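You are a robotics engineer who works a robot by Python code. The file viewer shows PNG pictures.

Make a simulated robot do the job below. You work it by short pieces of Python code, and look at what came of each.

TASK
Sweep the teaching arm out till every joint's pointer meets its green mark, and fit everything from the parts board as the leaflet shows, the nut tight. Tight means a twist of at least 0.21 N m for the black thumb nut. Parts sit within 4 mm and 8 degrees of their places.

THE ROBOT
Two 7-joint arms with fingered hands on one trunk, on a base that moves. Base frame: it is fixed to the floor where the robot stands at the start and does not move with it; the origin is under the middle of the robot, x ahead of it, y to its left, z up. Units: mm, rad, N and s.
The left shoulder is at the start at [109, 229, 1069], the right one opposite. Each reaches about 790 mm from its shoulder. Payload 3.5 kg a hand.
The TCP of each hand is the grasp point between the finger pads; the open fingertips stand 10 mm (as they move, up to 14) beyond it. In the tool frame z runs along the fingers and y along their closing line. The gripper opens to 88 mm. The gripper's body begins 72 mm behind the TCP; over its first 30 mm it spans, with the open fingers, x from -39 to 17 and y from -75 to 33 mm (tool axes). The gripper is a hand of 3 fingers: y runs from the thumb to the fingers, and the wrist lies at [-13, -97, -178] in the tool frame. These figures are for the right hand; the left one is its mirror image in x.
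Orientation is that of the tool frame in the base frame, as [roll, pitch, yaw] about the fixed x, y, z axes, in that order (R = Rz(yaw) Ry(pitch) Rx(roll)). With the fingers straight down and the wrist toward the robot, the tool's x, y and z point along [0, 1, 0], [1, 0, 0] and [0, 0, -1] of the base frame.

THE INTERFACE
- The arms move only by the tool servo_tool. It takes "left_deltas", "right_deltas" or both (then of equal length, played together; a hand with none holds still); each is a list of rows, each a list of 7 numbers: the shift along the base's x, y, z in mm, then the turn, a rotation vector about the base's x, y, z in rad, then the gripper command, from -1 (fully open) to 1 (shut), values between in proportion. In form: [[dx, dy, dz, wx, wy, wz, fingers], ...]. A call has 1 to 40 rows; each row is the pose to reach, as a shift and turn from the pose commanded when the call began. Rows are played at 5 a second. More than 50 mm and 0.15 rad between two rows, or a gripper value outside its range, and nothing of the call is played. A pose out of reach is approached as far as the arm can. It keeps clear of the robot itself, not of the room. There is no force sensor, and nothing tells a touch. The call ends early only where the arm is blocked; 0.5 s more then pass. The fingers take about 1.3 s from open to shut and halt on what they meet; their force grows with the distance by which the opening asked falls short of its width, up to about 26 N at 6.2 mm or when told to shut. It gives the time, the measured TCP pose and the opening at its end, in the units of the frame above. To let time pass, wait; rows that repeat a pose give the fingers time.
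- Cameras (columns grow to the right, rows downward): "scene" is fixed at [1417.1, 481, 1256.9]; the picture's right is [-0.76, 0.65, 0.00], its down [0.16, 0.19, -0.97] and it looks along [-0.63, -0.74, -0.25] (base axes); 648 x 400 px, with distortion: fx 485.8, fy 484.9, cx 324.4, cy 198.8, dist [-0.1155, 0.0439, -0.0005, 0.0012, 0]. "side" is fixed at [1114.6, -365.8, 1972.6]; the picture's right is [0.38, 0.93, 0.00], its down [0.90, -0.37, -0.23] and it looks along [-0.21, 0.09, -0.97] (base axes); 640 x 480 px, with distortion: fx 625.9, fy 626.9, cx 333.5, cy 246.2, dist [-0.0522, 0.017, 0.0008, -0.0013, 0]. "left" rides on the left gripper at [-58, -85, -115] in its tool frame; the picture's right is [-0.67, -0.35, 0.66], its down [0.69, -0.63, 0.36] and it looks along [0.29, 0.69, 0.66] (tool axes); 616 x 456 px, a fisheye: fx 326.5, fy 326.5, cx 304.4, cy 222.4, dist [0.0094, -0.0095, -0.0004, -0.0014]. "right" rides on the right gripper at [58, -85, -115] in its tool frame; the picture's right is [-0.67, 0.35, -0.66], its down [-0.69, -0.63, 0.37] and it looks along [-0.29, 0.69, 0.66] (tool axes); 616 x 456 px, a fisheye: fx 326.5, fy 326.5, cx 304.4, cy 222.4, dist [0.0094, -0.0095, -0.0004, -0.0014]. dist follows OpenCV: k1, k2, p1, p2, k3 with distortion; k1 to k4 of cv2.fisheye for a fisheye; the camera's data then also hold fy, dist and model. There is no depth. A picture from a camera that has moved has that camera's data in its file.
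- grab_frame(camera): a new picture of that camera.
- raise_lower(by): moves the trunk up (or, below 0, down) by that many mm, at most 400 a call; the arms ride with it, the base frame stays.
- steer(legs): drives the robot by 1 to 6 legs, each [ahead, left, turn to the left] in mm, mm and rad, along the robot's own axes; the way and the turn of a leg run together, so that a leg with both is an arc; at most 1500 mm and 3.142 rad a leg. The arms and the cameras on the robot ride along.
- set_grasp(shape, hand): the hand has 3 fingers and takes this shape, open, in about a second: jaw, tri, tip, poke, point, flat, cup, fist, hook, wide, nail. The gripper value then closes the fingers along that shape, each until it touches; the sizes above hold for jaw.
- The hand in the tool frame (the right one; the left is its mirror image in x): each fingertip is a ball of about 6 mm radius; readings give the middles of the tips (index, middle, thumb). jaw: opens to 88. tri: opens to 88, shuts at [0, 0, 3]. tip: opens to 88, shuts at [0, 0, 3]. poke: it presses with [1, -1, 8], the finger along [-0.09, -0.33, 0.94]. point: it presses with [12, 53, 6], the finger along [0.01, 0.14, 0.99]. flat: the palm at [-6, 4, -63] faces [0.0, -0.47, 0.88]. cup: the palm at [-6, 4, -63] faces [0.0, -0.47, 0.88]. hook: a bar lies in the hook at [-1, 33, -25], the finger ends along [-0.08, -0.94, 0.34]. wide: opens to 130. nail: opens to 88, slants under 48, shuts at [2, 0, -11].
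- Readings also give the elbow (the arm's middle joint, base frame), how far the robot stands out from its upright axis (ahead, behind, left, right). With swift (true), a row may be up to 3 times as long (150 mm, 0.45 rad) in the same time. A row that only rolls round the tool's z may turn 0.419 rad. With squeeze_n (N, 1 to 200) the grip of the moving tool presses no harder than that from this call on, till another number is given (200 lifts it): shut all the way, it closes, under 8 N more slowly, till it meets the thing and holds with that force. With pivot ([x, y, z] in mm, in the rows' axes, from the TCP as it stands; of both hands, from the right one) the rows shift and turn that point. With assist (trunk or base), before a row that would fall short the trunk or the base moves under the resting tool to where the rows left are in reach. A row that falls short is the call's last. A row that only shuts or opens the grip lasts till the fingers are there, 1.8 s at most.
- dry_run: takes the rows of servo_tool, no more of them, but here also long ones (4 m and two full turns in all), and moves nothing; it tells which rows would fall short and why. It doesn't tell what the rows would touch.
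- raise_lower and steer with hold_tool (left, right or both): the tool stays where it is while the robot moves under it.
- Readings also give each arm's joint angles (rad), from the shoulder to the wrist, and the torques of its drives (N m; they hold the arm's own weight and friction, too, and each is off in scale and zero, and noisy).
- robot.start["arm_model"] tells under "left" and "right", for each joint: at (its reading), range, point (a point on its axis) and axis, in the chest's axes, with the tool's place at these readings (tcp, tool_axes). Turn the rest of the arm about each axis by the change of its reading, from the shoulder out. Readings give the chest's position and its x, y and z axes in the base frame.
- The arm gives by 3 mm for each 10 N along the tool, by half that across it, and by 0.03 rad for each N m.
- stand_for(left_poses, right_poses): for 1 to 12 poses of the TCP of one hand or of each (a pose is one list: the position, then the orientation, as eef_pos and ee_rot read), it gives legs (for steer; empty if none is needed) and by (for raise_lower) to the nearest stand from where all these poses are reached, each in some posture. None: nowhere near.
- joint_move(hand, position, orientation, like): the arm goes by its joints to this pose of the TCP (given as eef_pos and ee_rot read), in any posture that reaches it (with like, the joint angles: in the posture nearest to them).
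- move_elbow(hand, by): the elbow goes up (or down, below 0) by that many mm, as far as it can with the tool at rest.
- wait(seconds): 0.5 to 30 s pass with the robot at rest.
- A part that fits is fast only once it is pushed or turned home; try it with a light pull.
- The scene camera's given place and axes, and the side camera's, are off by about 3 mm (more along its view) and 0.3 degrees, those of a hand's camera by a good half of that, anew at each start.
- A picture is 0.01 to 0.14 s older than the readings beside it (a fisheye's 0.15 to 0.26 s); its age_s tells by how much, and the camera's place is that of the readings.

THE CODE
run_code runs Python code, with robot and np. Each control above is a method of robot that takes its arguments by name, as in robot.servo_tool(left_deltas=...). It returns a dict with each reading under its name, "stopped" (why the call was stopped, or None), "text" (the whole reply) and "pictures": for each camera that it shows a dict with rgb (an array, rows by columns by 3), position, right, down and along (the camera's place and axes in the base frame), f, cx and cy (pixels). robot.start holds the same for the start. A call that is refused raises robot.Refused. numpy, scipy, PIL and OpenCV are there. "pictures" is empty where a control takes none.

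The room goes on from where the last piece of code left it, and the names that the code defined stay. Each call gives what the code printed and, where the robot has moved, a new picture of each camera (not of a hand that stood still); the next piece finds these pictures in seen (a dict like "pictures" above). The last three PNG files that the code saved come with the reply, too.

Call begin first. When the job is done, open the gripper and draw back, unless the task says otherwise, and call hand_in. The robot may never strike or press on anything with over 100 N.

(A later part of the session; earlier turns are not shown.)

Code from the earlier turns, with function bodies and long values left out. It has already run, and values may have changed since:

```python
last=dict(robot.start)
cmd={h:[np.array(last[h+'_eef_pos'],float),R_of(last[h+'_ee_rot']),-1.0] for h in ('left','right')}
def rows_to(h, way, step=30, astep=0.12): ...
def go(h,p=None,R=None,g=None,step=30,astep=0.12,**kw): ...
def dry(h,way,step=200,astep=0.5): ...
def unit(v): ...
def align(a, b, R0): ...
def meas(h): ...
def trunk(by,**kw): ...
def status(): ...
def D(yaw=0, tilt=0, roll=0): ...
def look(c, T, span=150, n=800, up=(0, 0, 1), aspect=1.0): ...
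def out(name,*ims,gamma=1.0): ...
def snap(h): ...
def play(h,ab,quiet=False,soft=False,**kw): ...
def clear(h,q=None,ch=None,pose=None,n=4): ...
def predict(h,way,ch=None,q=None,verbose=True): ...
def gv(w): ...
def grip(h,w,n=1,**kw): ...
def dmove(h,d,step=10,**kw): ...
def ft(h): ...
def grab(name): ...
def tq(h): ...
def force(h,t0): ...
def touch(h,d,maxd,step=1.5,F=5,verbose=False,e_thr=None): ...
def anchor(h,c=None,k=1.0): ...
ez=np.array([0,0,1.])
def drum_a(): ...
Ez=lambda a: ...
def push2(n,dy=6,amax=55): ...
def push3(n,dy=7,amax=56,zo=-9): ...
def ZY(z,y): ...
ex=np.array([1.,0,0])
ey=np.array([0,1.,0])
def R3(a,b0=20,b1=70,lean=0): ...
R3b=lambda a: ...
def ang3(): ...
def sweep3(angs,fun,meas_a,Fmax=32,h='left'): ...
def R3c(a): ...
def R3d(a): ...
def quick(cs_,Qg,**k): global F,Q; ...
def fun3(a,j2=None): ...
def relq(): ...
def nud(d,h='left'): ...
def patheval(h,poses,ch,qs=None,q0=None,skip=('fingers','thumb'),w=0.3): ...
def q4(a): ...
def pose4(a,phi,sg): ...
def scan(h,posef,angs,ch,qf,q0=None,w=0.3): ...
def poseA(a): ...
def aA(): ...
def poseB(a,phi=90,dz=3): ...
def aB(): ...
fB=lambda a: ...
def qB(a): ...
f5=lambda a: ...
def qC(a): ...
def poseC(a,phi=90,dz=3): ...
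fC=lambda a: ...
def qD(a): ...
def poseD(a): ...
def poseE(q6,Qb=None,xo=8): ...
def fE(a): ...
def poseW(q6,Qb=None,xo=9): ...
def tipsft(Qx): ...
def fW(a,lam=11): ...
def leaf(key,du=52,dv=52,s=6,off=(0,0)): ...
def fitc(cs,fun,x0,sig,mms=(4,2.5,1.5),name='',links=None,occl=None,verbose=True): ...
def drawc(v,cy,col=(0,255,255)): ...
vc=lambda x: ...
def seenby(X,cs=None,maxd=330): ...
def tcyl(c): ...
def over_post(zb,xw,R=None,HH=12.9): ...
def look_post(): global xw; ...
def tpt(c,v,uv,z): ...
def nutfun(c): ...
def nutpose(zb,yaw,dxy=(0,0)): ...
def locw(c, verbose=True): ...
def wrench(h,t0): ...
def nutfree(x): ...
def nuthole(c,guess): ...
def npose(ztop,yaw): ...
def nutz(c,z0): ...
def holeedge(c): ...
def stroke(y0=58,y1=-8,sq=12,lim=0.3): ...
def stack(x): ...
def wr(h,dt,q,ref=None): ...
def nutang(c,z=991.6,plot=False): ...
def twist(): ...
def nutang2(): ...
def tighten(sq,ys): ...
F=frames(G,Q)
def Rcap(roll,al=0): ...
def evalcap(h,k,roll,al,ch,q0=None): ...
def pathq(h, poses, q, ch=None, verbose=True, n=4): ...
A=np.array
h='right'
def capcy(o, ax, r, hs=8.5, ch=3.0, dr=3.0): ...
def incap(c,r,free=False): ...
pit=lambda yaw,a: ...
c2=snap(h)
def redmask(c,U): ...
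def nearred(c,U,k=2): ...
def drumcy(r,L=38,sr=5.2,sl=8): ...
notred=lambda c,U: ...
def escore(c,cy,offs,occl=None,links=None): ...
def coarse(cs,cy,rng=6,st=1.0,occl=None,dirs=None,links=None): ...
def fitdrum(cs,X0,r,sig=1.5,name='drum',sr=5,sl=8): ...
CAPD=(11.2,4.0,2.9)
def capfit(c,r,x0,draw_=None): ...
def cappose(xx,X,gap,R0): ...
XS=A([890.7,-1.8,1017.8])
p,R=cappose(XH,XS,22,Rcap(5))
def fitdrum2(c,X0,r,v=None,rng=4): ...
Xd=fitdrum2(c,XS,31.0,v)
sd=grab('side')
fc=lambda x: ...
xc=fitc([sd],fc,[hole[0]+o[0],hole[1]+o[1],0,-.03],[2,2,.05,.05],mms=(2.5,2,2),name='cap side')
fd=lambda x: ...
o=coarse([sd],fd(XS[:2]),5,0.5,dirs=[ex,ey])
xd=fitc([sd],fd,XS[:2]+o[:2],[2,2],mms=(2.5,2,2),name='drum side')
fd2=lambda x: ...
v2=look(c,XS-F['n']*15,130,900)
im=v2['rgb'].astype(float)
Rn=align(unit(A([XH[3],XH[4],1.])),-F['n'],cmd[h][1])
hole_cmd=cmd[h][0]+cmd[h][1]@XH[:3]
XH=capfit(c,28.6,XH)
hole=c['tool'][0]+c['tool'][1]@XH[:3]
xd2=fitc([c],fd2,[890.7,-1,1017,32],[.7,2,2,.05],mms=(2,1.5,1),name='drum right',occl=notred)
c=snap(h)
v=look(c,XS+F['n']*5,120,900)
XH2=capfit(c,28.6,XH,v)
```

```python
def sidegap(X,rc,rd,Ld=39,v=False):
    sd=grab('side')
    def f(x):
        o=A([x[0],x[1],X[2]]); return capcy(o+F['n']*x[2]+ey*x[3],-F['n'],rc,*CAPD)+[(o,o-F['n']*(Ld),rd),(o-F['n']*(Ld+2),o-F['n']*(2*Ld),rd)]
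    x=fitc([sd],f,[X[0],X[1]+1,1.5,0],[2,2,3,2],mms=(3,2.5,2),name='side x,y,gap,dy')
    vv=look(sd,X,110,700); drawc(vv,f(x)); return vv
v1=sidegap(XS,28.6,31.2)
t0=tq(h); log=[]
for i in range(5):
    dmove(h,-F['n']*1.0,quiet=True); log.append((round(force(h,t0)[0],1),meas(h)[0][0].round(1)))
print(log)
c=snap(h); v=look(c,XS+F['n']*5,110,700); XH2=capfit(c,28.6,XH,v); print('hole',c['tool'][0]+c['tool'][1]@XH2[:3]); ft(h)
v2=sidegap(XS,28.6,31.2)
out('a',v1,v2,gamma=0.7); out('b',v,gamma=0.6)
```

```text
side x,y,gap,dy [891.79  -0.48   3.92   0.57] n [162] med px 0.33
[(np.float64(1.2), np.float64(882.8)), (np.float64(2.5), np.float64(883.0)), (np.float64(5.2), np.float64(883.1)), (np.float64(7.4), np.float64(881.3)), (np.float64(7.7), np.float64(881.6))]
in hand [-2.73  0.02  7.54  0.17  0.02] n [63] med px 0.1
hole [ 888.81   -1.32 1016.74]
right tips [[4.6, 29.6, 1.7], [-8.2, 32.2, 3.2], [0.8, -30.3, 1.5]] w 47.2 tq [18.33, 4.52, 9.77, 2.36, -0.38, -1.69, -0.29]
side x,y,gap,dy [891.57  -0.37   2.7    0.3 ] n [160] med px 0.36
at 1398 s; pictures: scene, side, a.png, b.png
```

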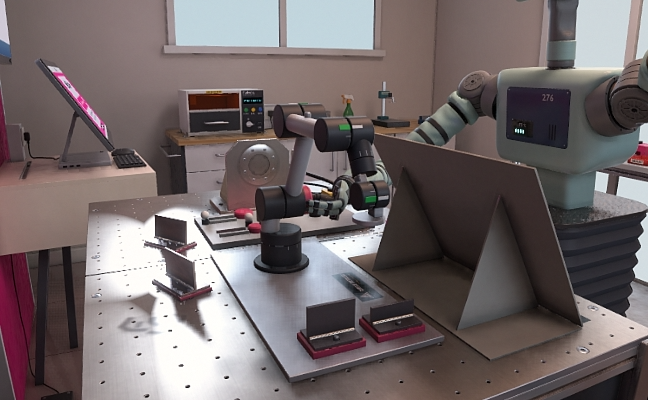

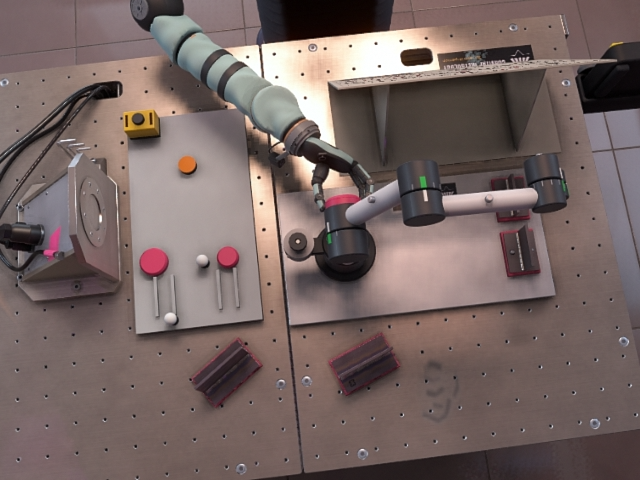

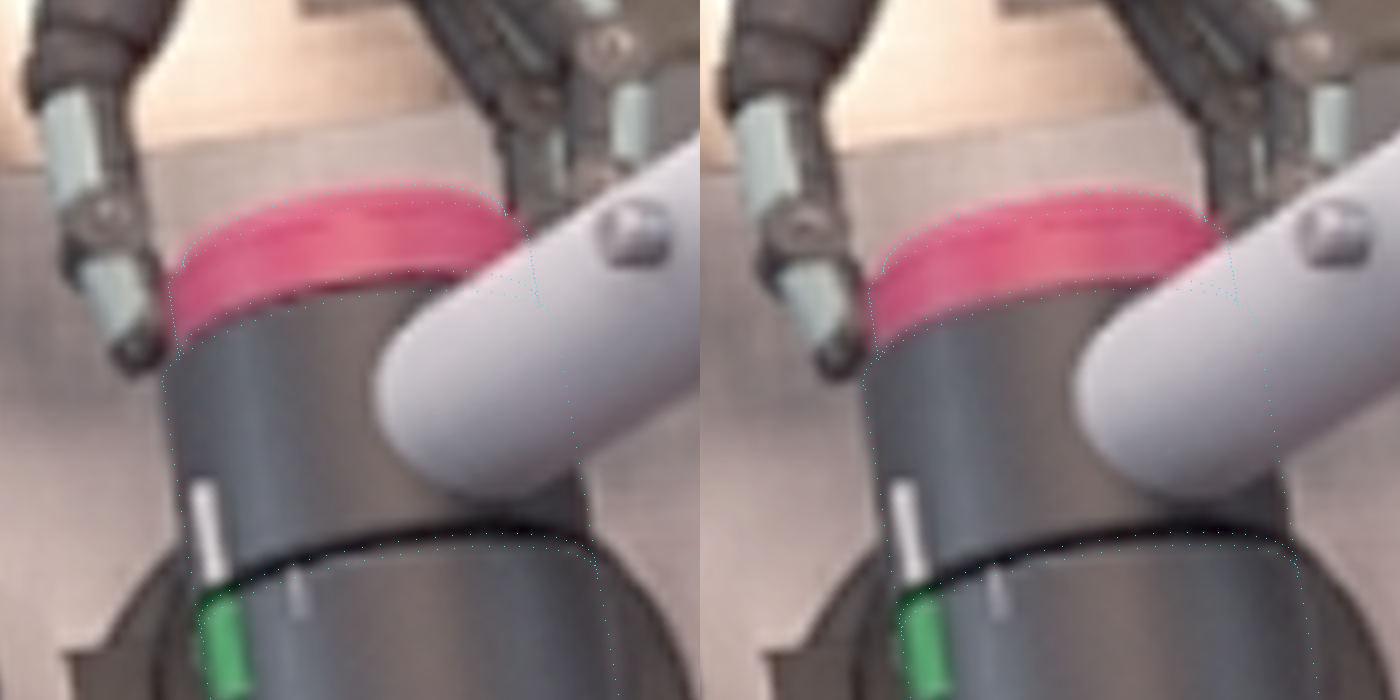

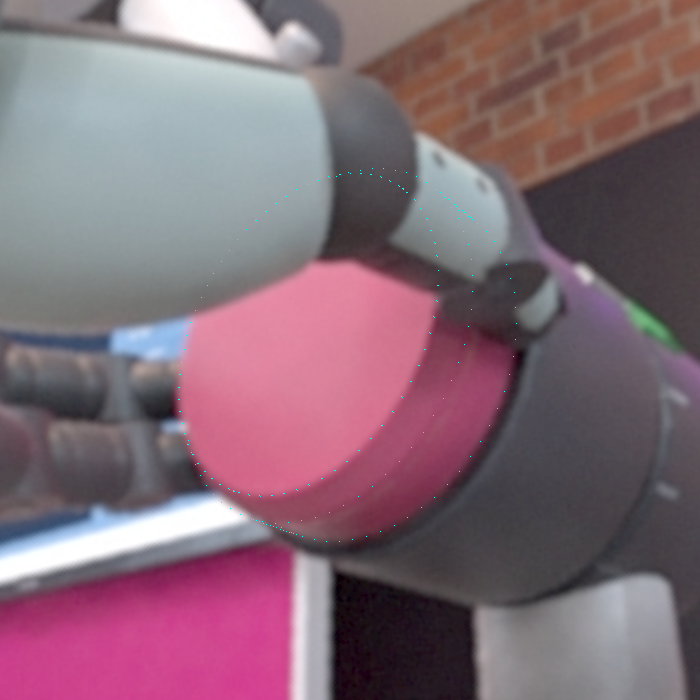

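```python
log=[]
for i in range(13):
    dmove(h,F['n']*1.0,quiet=True); log.append((i+1,float(round(force(h,t0)[0]+10.7,1)),float(meas(h)[0][0].round(1))))
print(log)
c=snap(h); v=look(c,XS+F['n']*5,110,700); XH2=capfit(c,28.6,XH,v); print('hole',c['tool'][0]+c['tool'][1]@XH2[:3]); ft(h)
v2=sidegap(XS,28.6,31.2)
out('a',v,v2,gamma=0.7)
```

```text
[(1, 15.0, 881.6), (2, 14.5, 881.5), (3, 11.1, 881.4), (4, 9.9, 881.3), (5, 8.1, 881.2), (6, 7.7, 881.2), (7, 4.3, 881.1), (8, 3.2, 881.1), (9, 0.0, 880.7), (10, -3.1, 880.6), (11, -3.3, 879.1), (12, -3.5, 877.7), (13, -2.5, 876.8)]
in hand [-3.14  0.46  7.51  0.17  0.01] n [55] med px 0.22
hole [ 884.37   -2.07 1016.77]
right tips [[5.1, 29.9, 3.0], [-9.2, 31.9, 2.5], [0.4, -30.3, 2.2]] w 47.1 tq [12.71, 2.49, 4.93, 4.52, -0.18, 0.03, -0.11]
side x,y,gap,dy [891.58  -0.31   7.24  -0.17] n [172] med px 0.4
at 1404 s; pictures: scene, right, left, side, a.png
```

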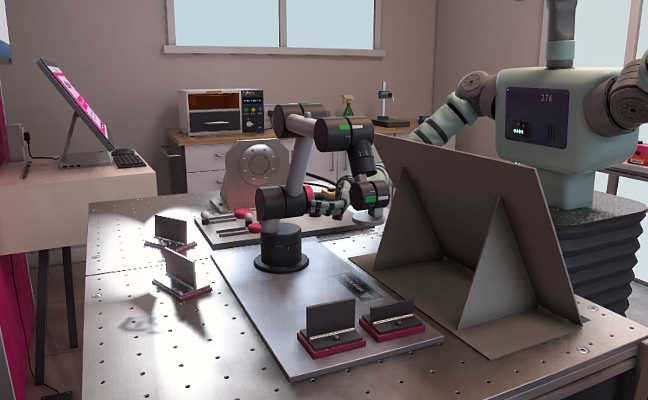

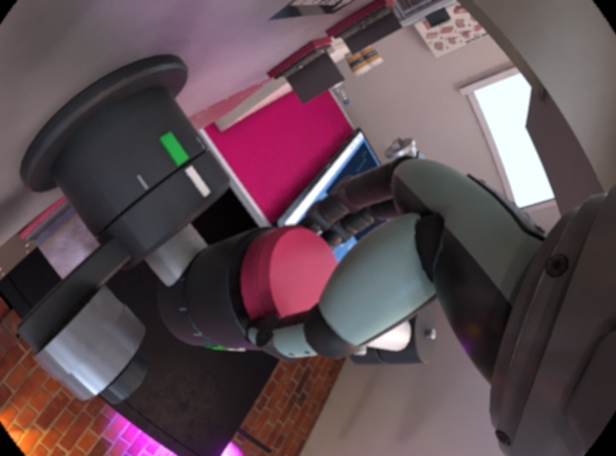

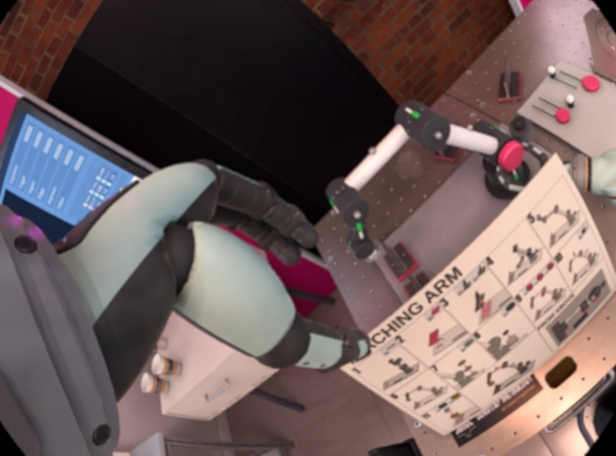

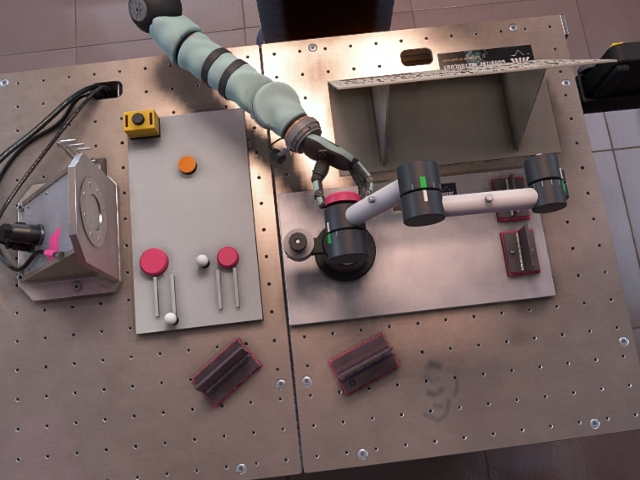

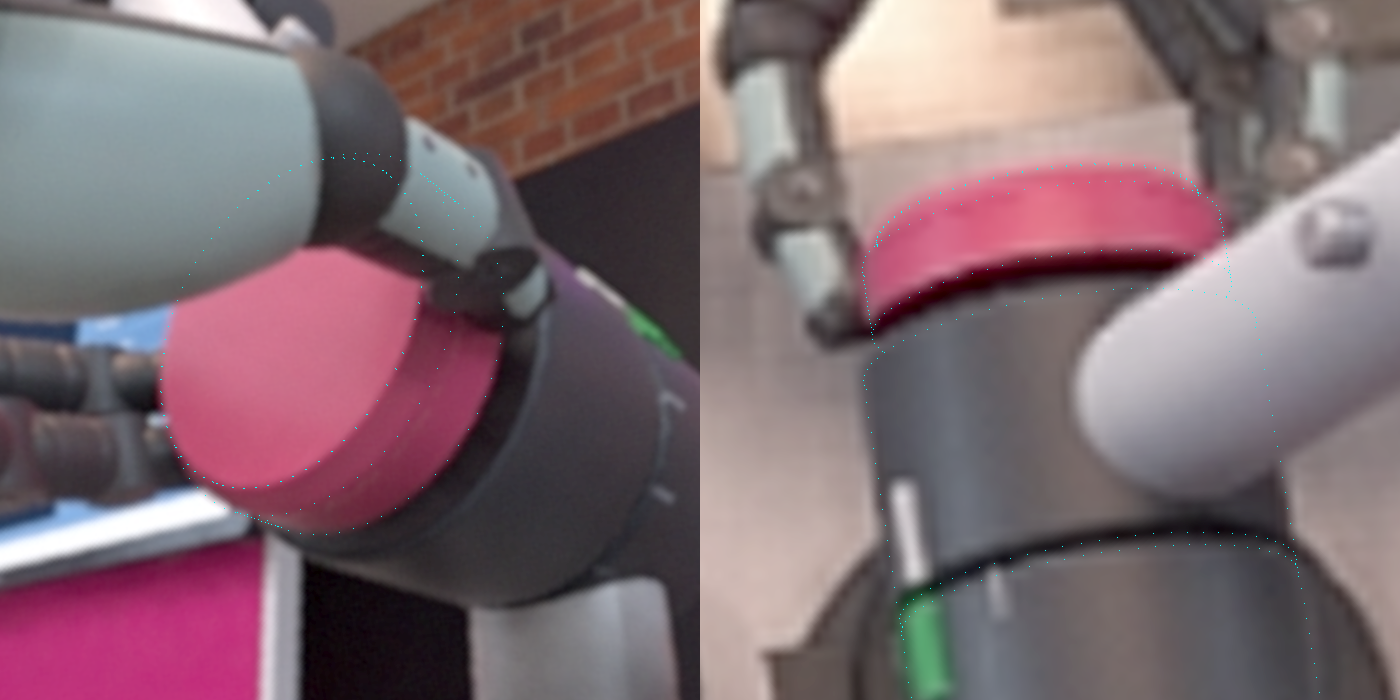

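```python
t1=tq(h); log=[]
for i in range(8):
    dmove(h,-F['n']*1.0,quiet=True); log.append((i+1,float(round(force(h,t0)[0]+10.7,1)),float(meas(h)[0][0].round(1))))
print(log)
grip(h,70,2)
go(h,cmd[h][0]+F['n']*25,step=8)
c=snap(h); v=look(c,XS+F['n']*5,110,700)
def capon(c,X,rc,v=None,gap0=1.5):
    f=lambda x:capcy(A([X[0]-x[0],x[1],x[2]]),unit(A([1,x[3],x[4]])),rc,*CAPD)
    x=fitc([c],f,[gap0,X[1],X[2],0,0],[1,1.5,1.5,.05,.05],mms=(3,2,1.2,1),name='cap gap,y,z,a,b',occl=nearred)
    if v is not None: drawc(v,f(x))
    return x
capon(c,XS,28.6,v); ca=c
v2=sidegap(XS,28.6,31.2)
out('a',v,v2,gamma=0.7)
```

```text
[(1, -0.4, 877.5), (2, -0.2, 878.3), (3, 0.9, 878.8), (4, -1.2, 879.1), (5, 3.4, 879.4), (6, 5.9, 879.5), (7, 8.3, 881.2), (8, 10.4, 881.4)]
right at [ 885.95   -3.24 1013.  ] err [ 1.27 -1.09 -0.24] rerr [-0.15 -0.04 -0.28] w 68.6 t 1408.7
right at [ 858.12   -2.63 1013.  ] err [-1.55 -0.66 -0.24] rerr [-0.15 -0.04 -0.28] w 68.6 t 1409.9
cap gap,y,z,a,b [   4.8    -2.21 1015.17    0.03    0.01] n [83] med px 0.35
side x,y,gap,dy [891.89  -0.66   4.13  -0.09] n [171] med px 0.33
at 1410 s; pictures: scene, right, side, a.png
```

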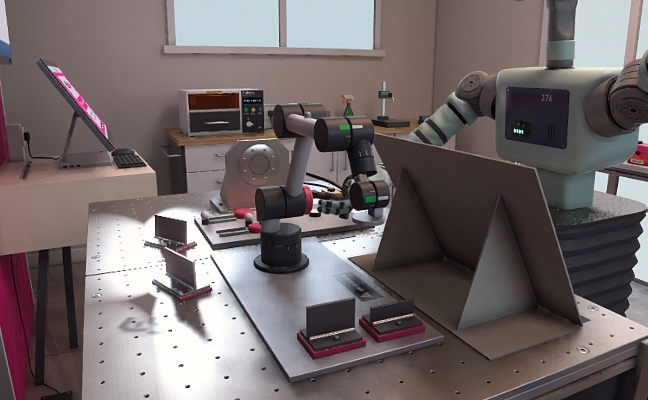

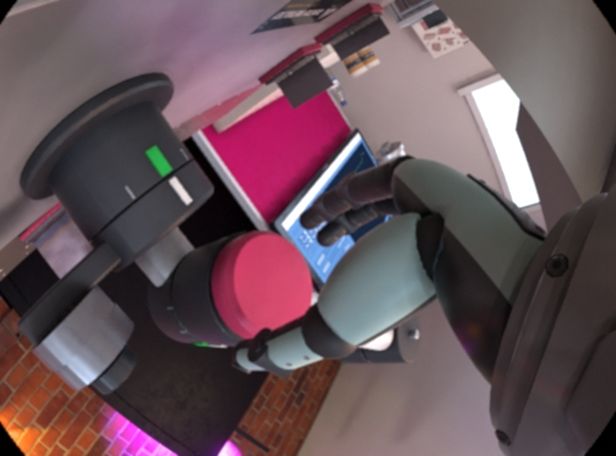

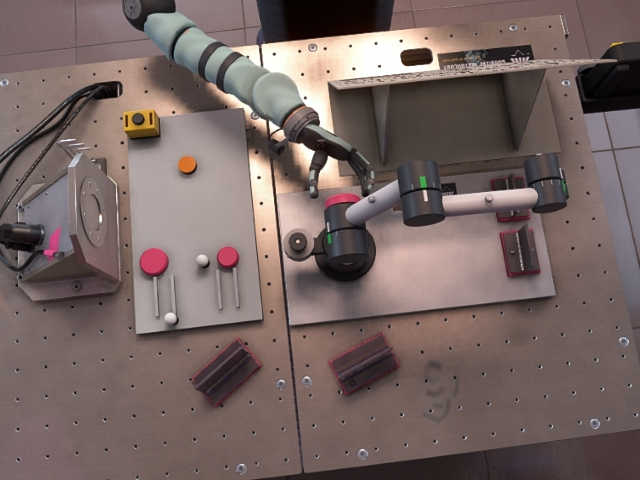

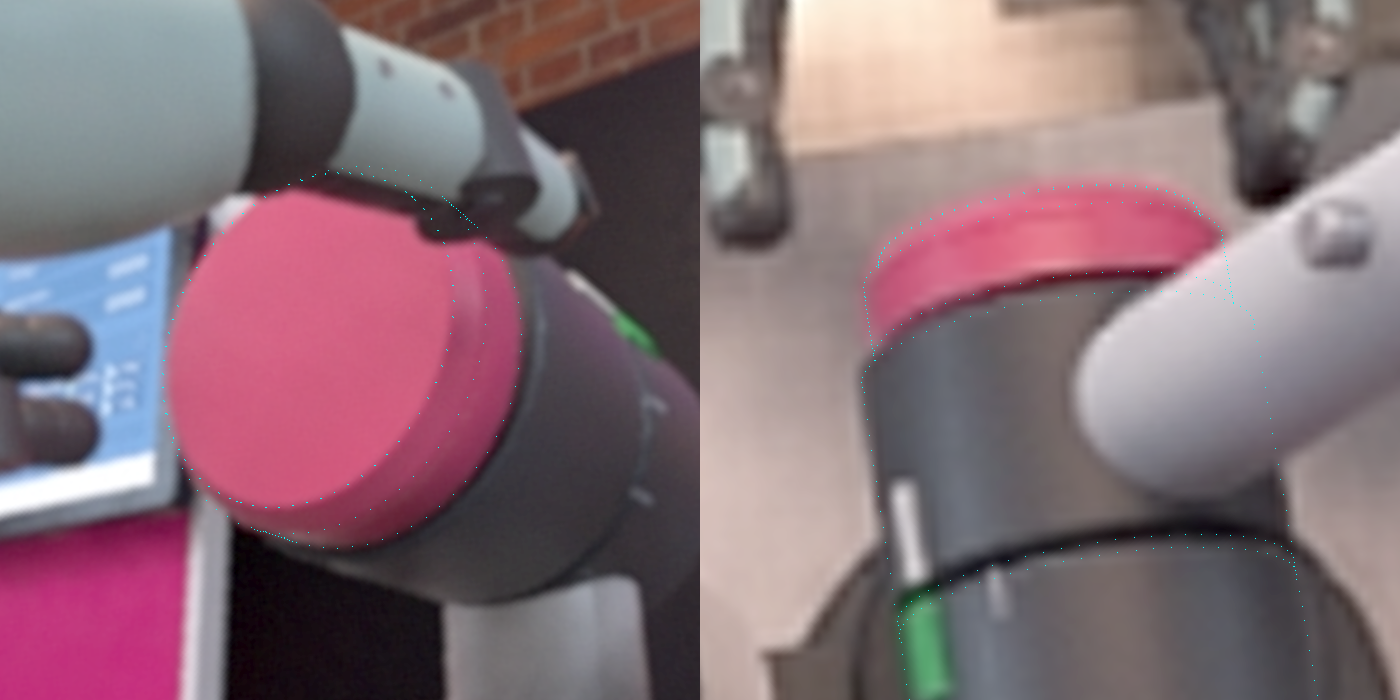

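```python
go(h,A([853,-2,1015.5]),Rcap(5),step=8); grip(h,0,2,squeeze_n=15)
def pushlog(h,d,maxd,Fmax,step=0.7):
    d=unit(d); t0=np.mean([tq(h)],0); x0=meas(h)[0]@d; s=0; log=[]
    while s<maxd-1e-6:
        dmove(h,d*step,quiet=True); s+=step; f=force(h,t0)@d
        log.append((round(s,1),float(round(f,1)),float(round(meas(h)[0]@d-x0,1))))
        if f>Fmax: break
    print(log,'at',meas(h)[0]); return t0
dmove(h,-F['n']*5)
t0=pushlog(h,-F['n'],22,24,1.0)
v2=sidegap(XS,28.6,31.2); ft(h)
c=snap(h); v=look(c,XS+F['n']*5,110,700); capon(c,XS,28.6,v)
out('a',v,v2,gamma=0.7)
```

```text
right at [ 852.24   -1.71 1014.7 ] err [-0.76  0.29 -0.8 ] rerr [-0.09 -0.17 -0.26] w 68.5 t 1411.2
right at [ 852.53   -1.63 1015.1 ] err [-0.47  0.37 -0.4 ] rerr [-0.2  -0.16 -0.37] w 0.0 t 1414.7
right at [ 858.91   -2.51 1015.6 ] err [ 0.91 -0.48  0.1 ] rerr [-0.14 -0.19 -0.43] w 0.0 t 1415.4
[(1.0, 0.3, -0.1), (2.0, 2.6, 1.5), (3.0, 1.1, 1.5), (4.0, 1.6, 2.9), (5.0, 3.6, 4.4), (6.0, 5.2, 4.4), (7.0, 8.7, 4.7), (8.0, 7.4, 4.8), (9.0, 10.4, 5.0), (10.0, 12.0, 5.2), (11.0, 13.6, 7.0), (12.0, 14.3, 7.2), (13.0, 17.5, 6.9), (14.0, 16.7, 7.0), (15.0, 20.7, 7.2), (16.0, 24.3, 7.3)] at [ 866.21   -0.02 1016.5 ]
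side x,y,gap,dy [891.6   -0.42   2.23   0.17] n [168] med px 0.3
right tips [[4.1, -1.9, 2.0], [-8.3, 1.7, 1.4], [-2.0, 0.8, 0.9]] w 0.0 tq [17.89, 7.6, 10.85, -1.51, -0.72, -1.72, -0.21]
cap gap,y,z,a,b [   3.91   -3.93 1016.74   -0.03   -0.03] n [103] med px 0.28
at 1425 s; pictures: scene, right, left, side, a.png
```

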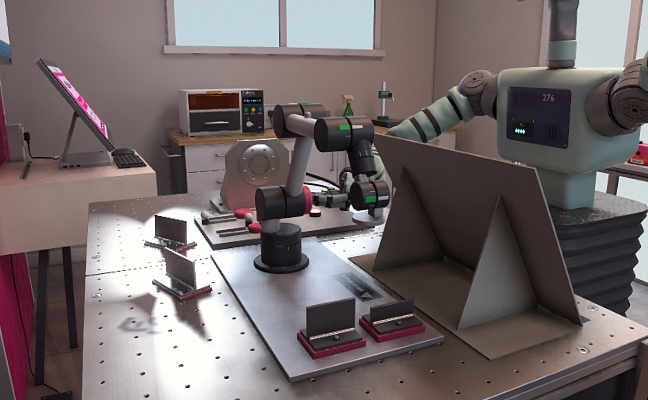

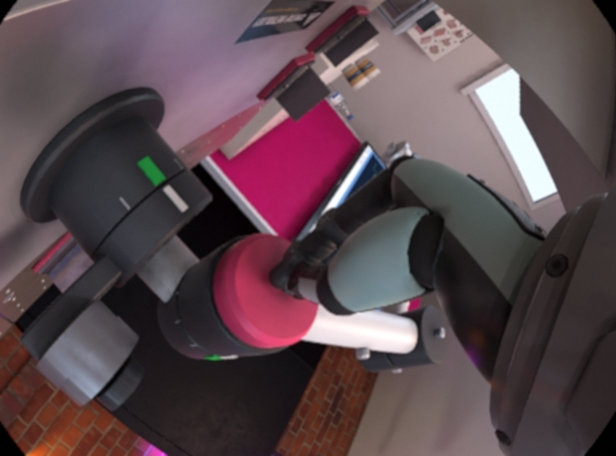

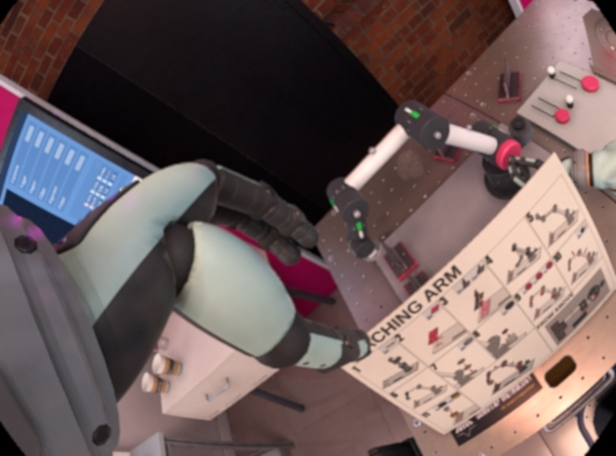

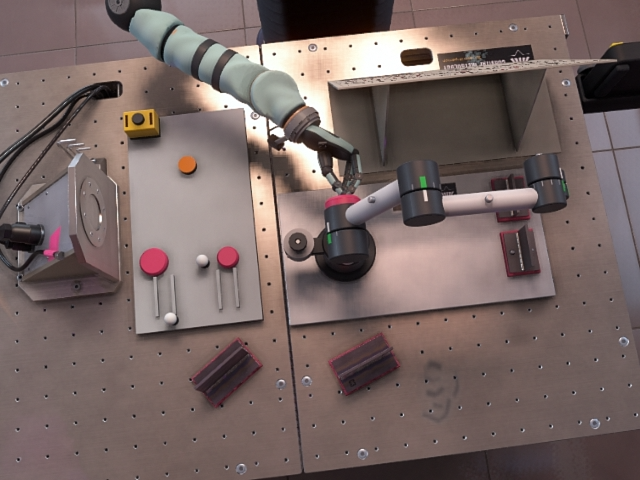

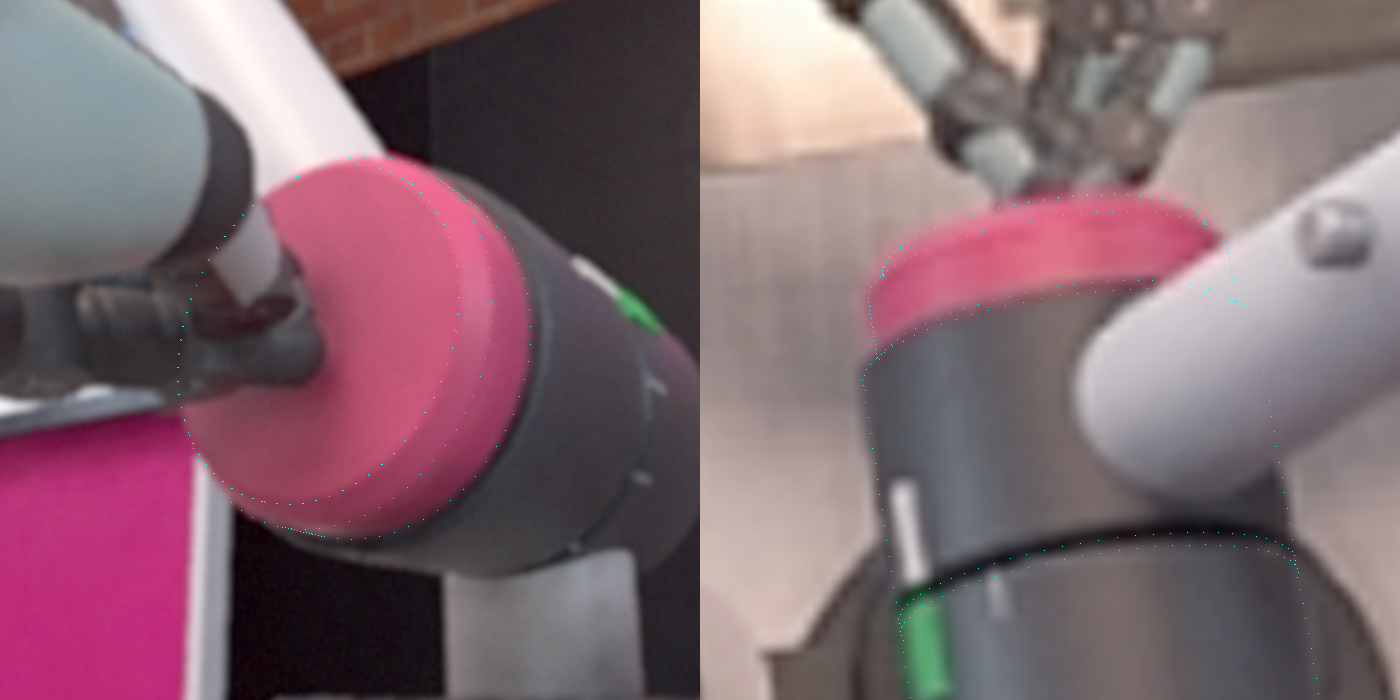

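```python
go(h,A([853,-2,1015.5]),Rcap(5),step=5); grip(h,70,2)
v1=sidegap(XS,28.6,31.2)
go(h,A([877,-1.5,1015.8]),Rcap(5),step=6); grip(h,0,2,squeeze_n=12); ft(h)
t0=pushlog(h,F['n'],6,6,0.75)
v2=sidegap(XS,28.6,31.2)
out('a',v1,v2,gamma=0.7)
```

```text
right at [ 853.13   -3.01 1016.1 ] err [ 0.13 -1.01  0.6 ] rerr [-0.2  -0.17 -0.32] w 0.0 t 1426.2
right at [ 853.23   -2.99 1016.2 ] err [ 0.23 -0.99  0.7 ] rerr [-0.2  -0.17 -0.32] w 70.1 t 1427.4
side x,y,gap,dy [891.73  -0.63   2.21  -0.1 ] n [167] med px 0.33
right at [ 878.39   -2.27 1015.1 ] err [ 1.39 -0.77 -0.7 ] rerr [-0.2  -0.17 -0.32] w 70.2 t 1428.9
right at [ 878.62   -2.72 1015.3 ] err [ 1.62 -1.22 -0.5 ] rerr [-0.2  -0.21 -0.31] w 52.1 t 1430.4
right tips [[4.7, 32.8, 2.5], [-8.5, 32.6, 3.0], [-0.3, -31.5, 3.1]] w 52.1 tq [13.2, 3.18, 5.02, 2.87, -0.09, 0.23, 0.0]
[(0.8, 4.1, -0.4), (1.5, 6.7, -0.4)] at [ 879.01   -2.61 1014.8 ]
side x,y,gap,dy [891.65  -0.46   2.05  -0.79] n [154] med px 0.38
at 1431 s; pictures: scene, right, left, side, a.png
```

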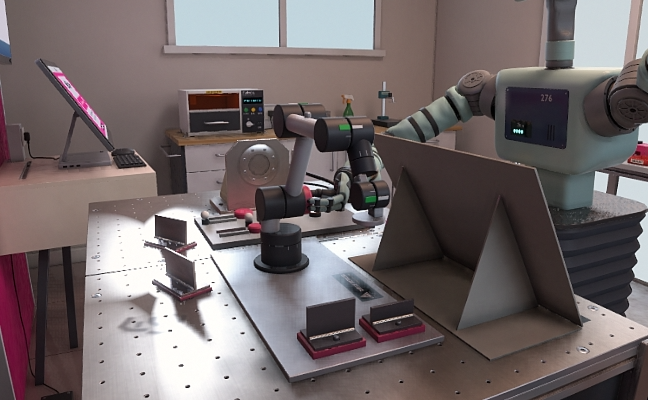

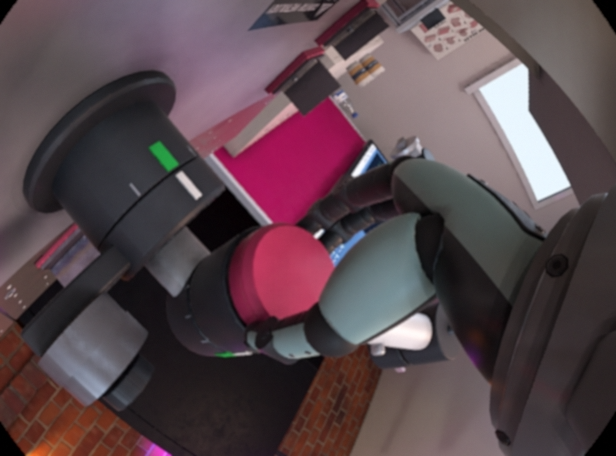

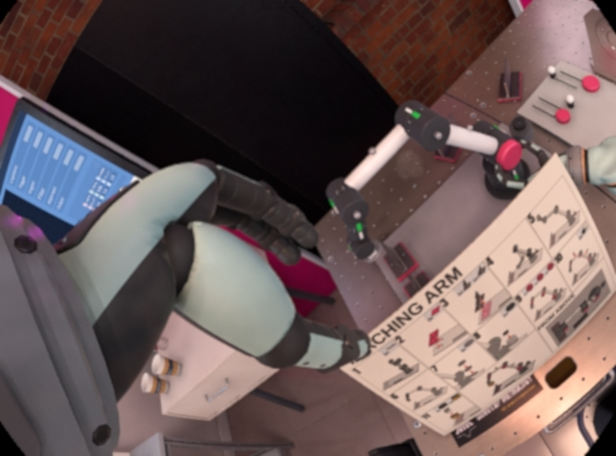

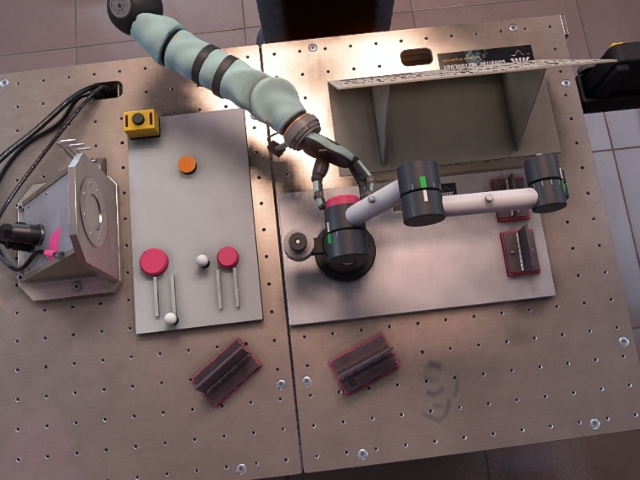

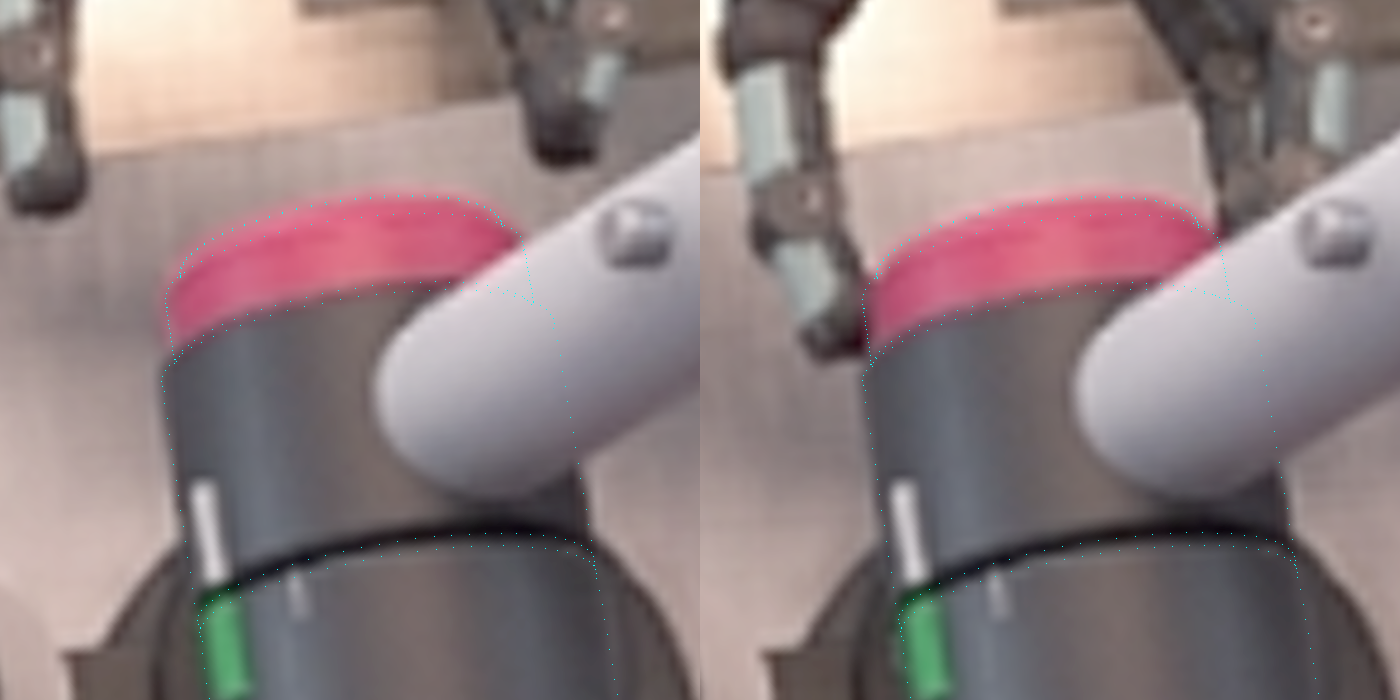

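```python
log=[]
for i in range(5):
    dmove(h,F['n']*0.75,quiet=True); f=force(h,t0)@F['n']; log.append((round(1.5+0.75*(i+1),2),float(round(f,1)),float(meas(h)[0][0].round(1))))
    if f>13: break
print(log); ft(h)
v2=sidegap(XS,28.6,31.2)
c=snap(h); v=look(c,XS+F['n']*5,110,700)
out('a',v,v2,gamma=0.7)
```

```text
[(2.25, 8.2, 878.3), (3.0, -0.9, 875.1), (3.75, 3.0, 873.5), (4.5, 3.4, 872.5), (5.25, 2.8, 871.9)]
right tips [[5.0, 32.0, 3.3], [-10.7, 32.4, 3.0], [0.3, -31.2, 2.8]] w 50.4 tq [13.38, 4.02, 5.73, 3.27, -0.11, -0.07, -0.08]
side x,y,gap,dy [891.66  -0.47   6.31   0.45] n [155] med px 0.5
at 1435 s; pictures: scene, right, side, a.png
```

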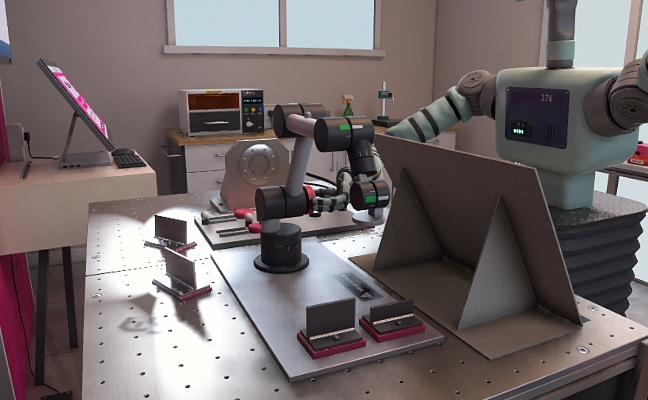

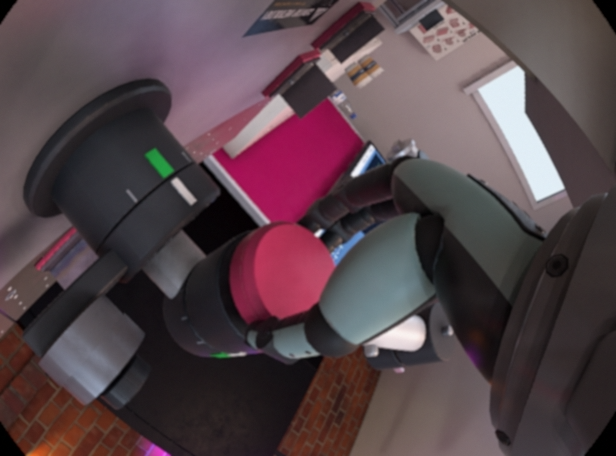

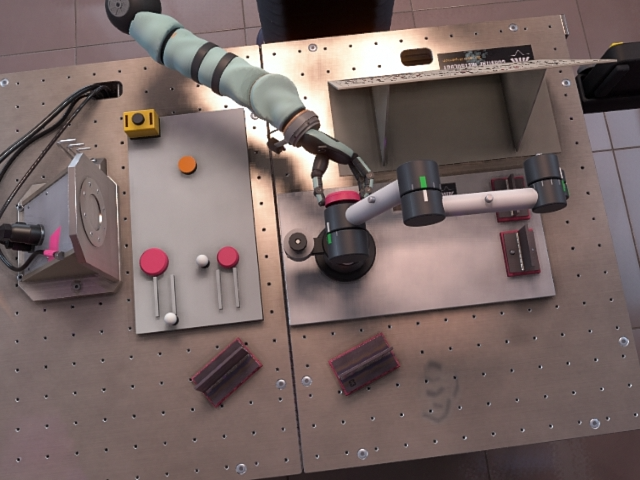

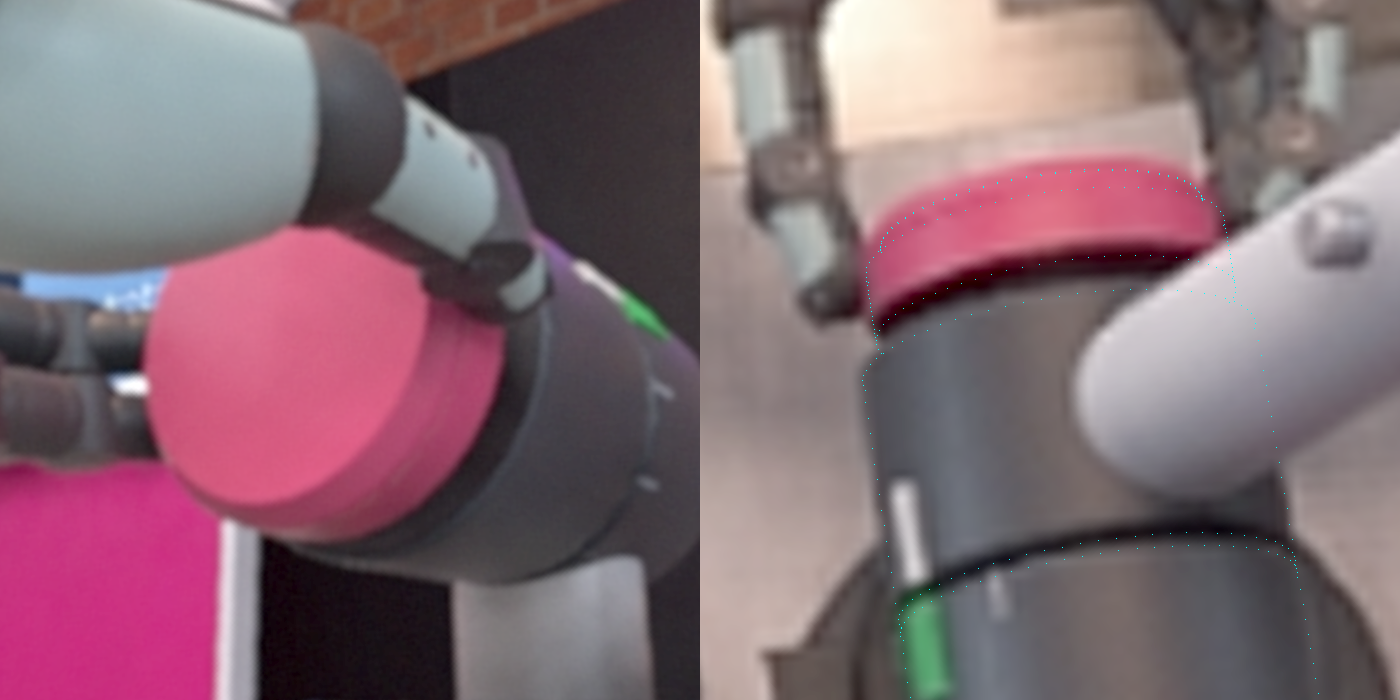

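```python
t0=pushlog(h,-F['n'],16,17,1.0)
dmove(h,F['n']*4); grip(h,70,2)
go(h,A([853,-2,1015.5]),Rcap(5),step=8)
v1=sidegap(XS,28.6,31.2)
grip(h,0,1,squeeze_n=15); dmove(h,-F['n']*6)
t0=pushlog(h,-F['n'],18,19,1.0)
go(h,A([850,-2,1015.5]),Rcap(5),step=6)
v2=sidegap(XS,28.6,31.2)
out('a',v1,v2,gamma=0.7)
```

```text
[(1.0, 1.6, 2.1), (2.0, 2.2, 3.1), (3.0, 0.8, 3.0), (4.0, -0.9, 5.2), (5.0, -0.5, 5.7), (6.0, 2.4, 6.3), (7.0, 3.3, 8.0), (8.0, 2.8, 8.5), (9.0, 5.8, 8.6), (10.0, 9.2, 8.8), (11.0, 10.0, 8.8), (12.0, 8.6, 9.1), (13.0, 11.5, 9.1), (14.0, 15.6, 10.1), (15.0, 17.7, 10.3)] at [ 882.24   -1.17 1016.2 ]
right at [ 881.98   -1.35 1016.1 ] err [-0.77  0.19  0.3 ] rerr [-0.14 -0.22 -0.2 ] w 49.7 t 1443.1
right at [ 884.19   -2.91 1014.  ] err [ 1.44 -1.37 -1.8 ] rerr [-0.2  -0.22 -0.37] w 70.7 t 1444.6
right at [ 853.6    -3.92 1016.6 ] err [ 0.6  -1.92  1.1 ] rerr [-0.32 -0.12 -0.32] w 70.4 t 1445.7
side x,y,gap,dy [891.75  -0.64   2.24   0.39] n [167] med px 0.28
right at [ 853.86   -3.74 1016.5 ] err [ 0.86 -1.74  1.  ] rerr [-0.32 -0.12 -0.32] w 0.0 t 1448.8
right at [ 860.77   -2.81 1014.7 ] err [ 1.77 -0.77 -0.8 ] rerr [-0.32 -0.12 -0.32] w 0.0 t 1449.6
[(1.0, -0.7, 0.5), (2.0, 3.7, 2.9), (3.0, 2.5, 4.2), (4.0, 1.2, 4.0), (5.0, 6.3, 4.5), (6.0, 3.8, 4.6), (7.0, 5.5, 4.7), (8.0, 10.0, 6.0), (9.0, 12.6, 6.0), (10.0, 13.5, 6.0), (11.0, 15.5, 6.1), (12.0, 18.0, 6.1), (13.0, 22.7, 6.1)] at [ 866.9    -1.69 1015.5 ]
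right at [ 852.11   -3.1  1014.5 ] err [ 2.11 -1.1  -1.  ] rerr [-0.26  0.07 -0.27] w 0.0 t 1457.2
side x,y,gap,dy [891.74  -0.65   2.35  -0.6 ] n [171] med px 0.29
at 1457 s; pictures: scene, right, side, a.png
```

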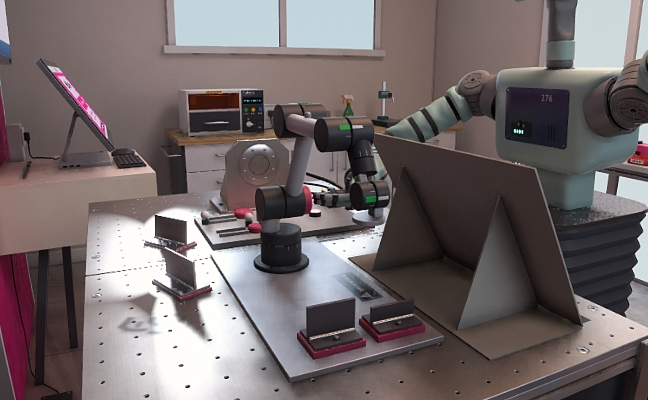

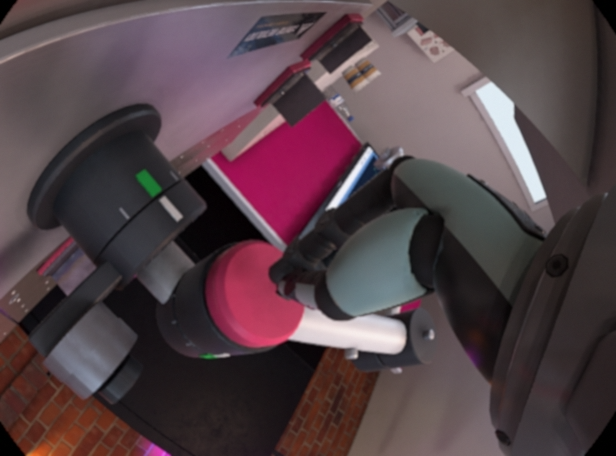

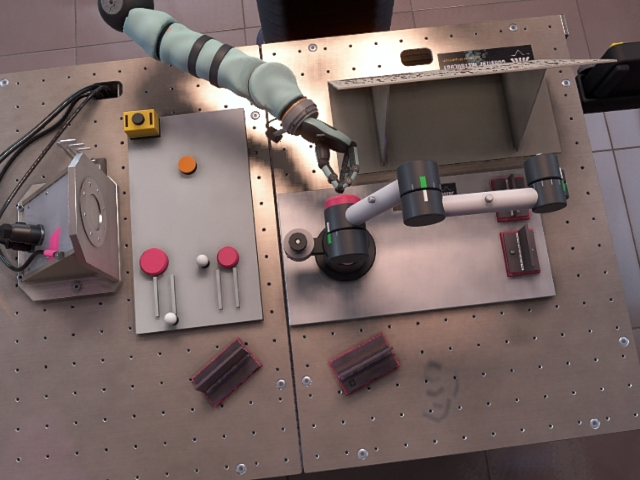

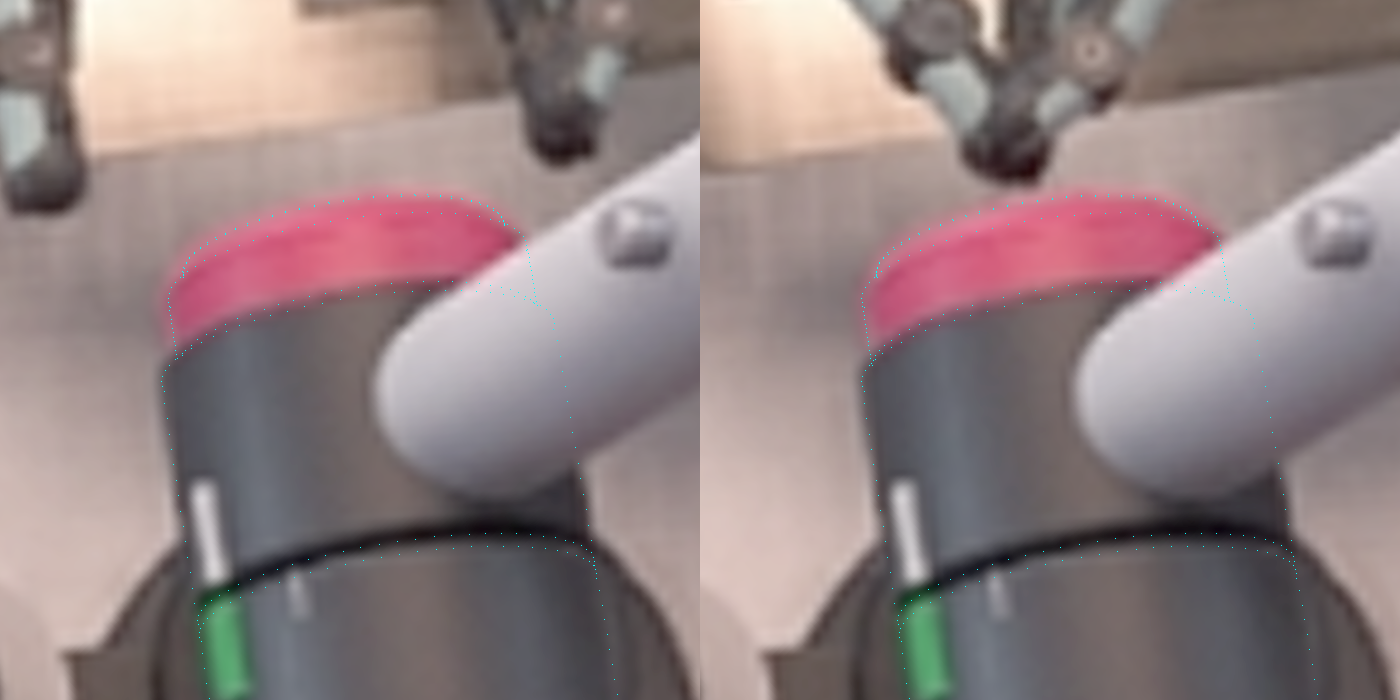

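```python
play(h,rows_to(h,[(A([850,-70,1030.]),Rcap(5),None),(A([810,-120,1060.]),Rcap(5),gv(62)),(A([800,-170,1080.]),pit(70,60),None),(A([800,-190,1110.]),pit(45,25),None),(A([800,-240,1120.]),D(0,10),None)],25,0.12))
print(last[h+'_joint angles'])
trunk(-100); status()
PM=A([914.4,-336.8,906.3])
way=[(A([860,-290,1000.]),D(-35),None),(PM+ez*24,D(-45),None)]
predict(h,way); dry(h,way+[(PM,D(-45),None)])
```

```text
right at [ 801.11 -241.37 1118.4 ] err [ 1.11 -1.37 -1.6 ] rerr [ 0.12 -0.23  0.32] w 59.8 t 1463.5
[1.599, 1.36, -1.382, 1.829, 1.422, -1.143, 1.344]
chest [ 251.27   30.05 1103.5 ] [-183.0, 272.0]
left [ 632.03  244.4  1316.9 ] w 52.6 jaw elbow [ 415.26  469.34 1317.9 ] q [2.625, 1.435, -1.358, 1.789, 2.574, -2.169, 1.709]
right [ 800.24 -240.16 1021.5 ] w 59.8 jaw elbow [ 469.89 -459.19 1147.4 ] q [1.403, 1.428, -0.953, 1.977, 1.464, -1.384, 1.393]
base [220.03  32.07  -0.04] chest [ 251.27   30.05 1103.5 ] [-183.0, 272.0]
pred right err 0.0 margin 0.62 q [ 1.5   0.98 -1.15  1.09  1.42 -1.63  1.75] elbow [ 563.9  -366.88 1106.1 ] [(15, 'fingers', 'fixture'), (22, 'palm', 'fixture'), (32, 'fingers', 'table'), (37, 'thumb', 'table')]
every row is in reach
right fingertips at the last pose, as now bent (base frame): [[811.0, -605.0, 901.0], [799.0, -612.0, 901.0], [771.0, -543.0, 902.0]]
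at 1465 s; pictures: scene, right, left, side
```

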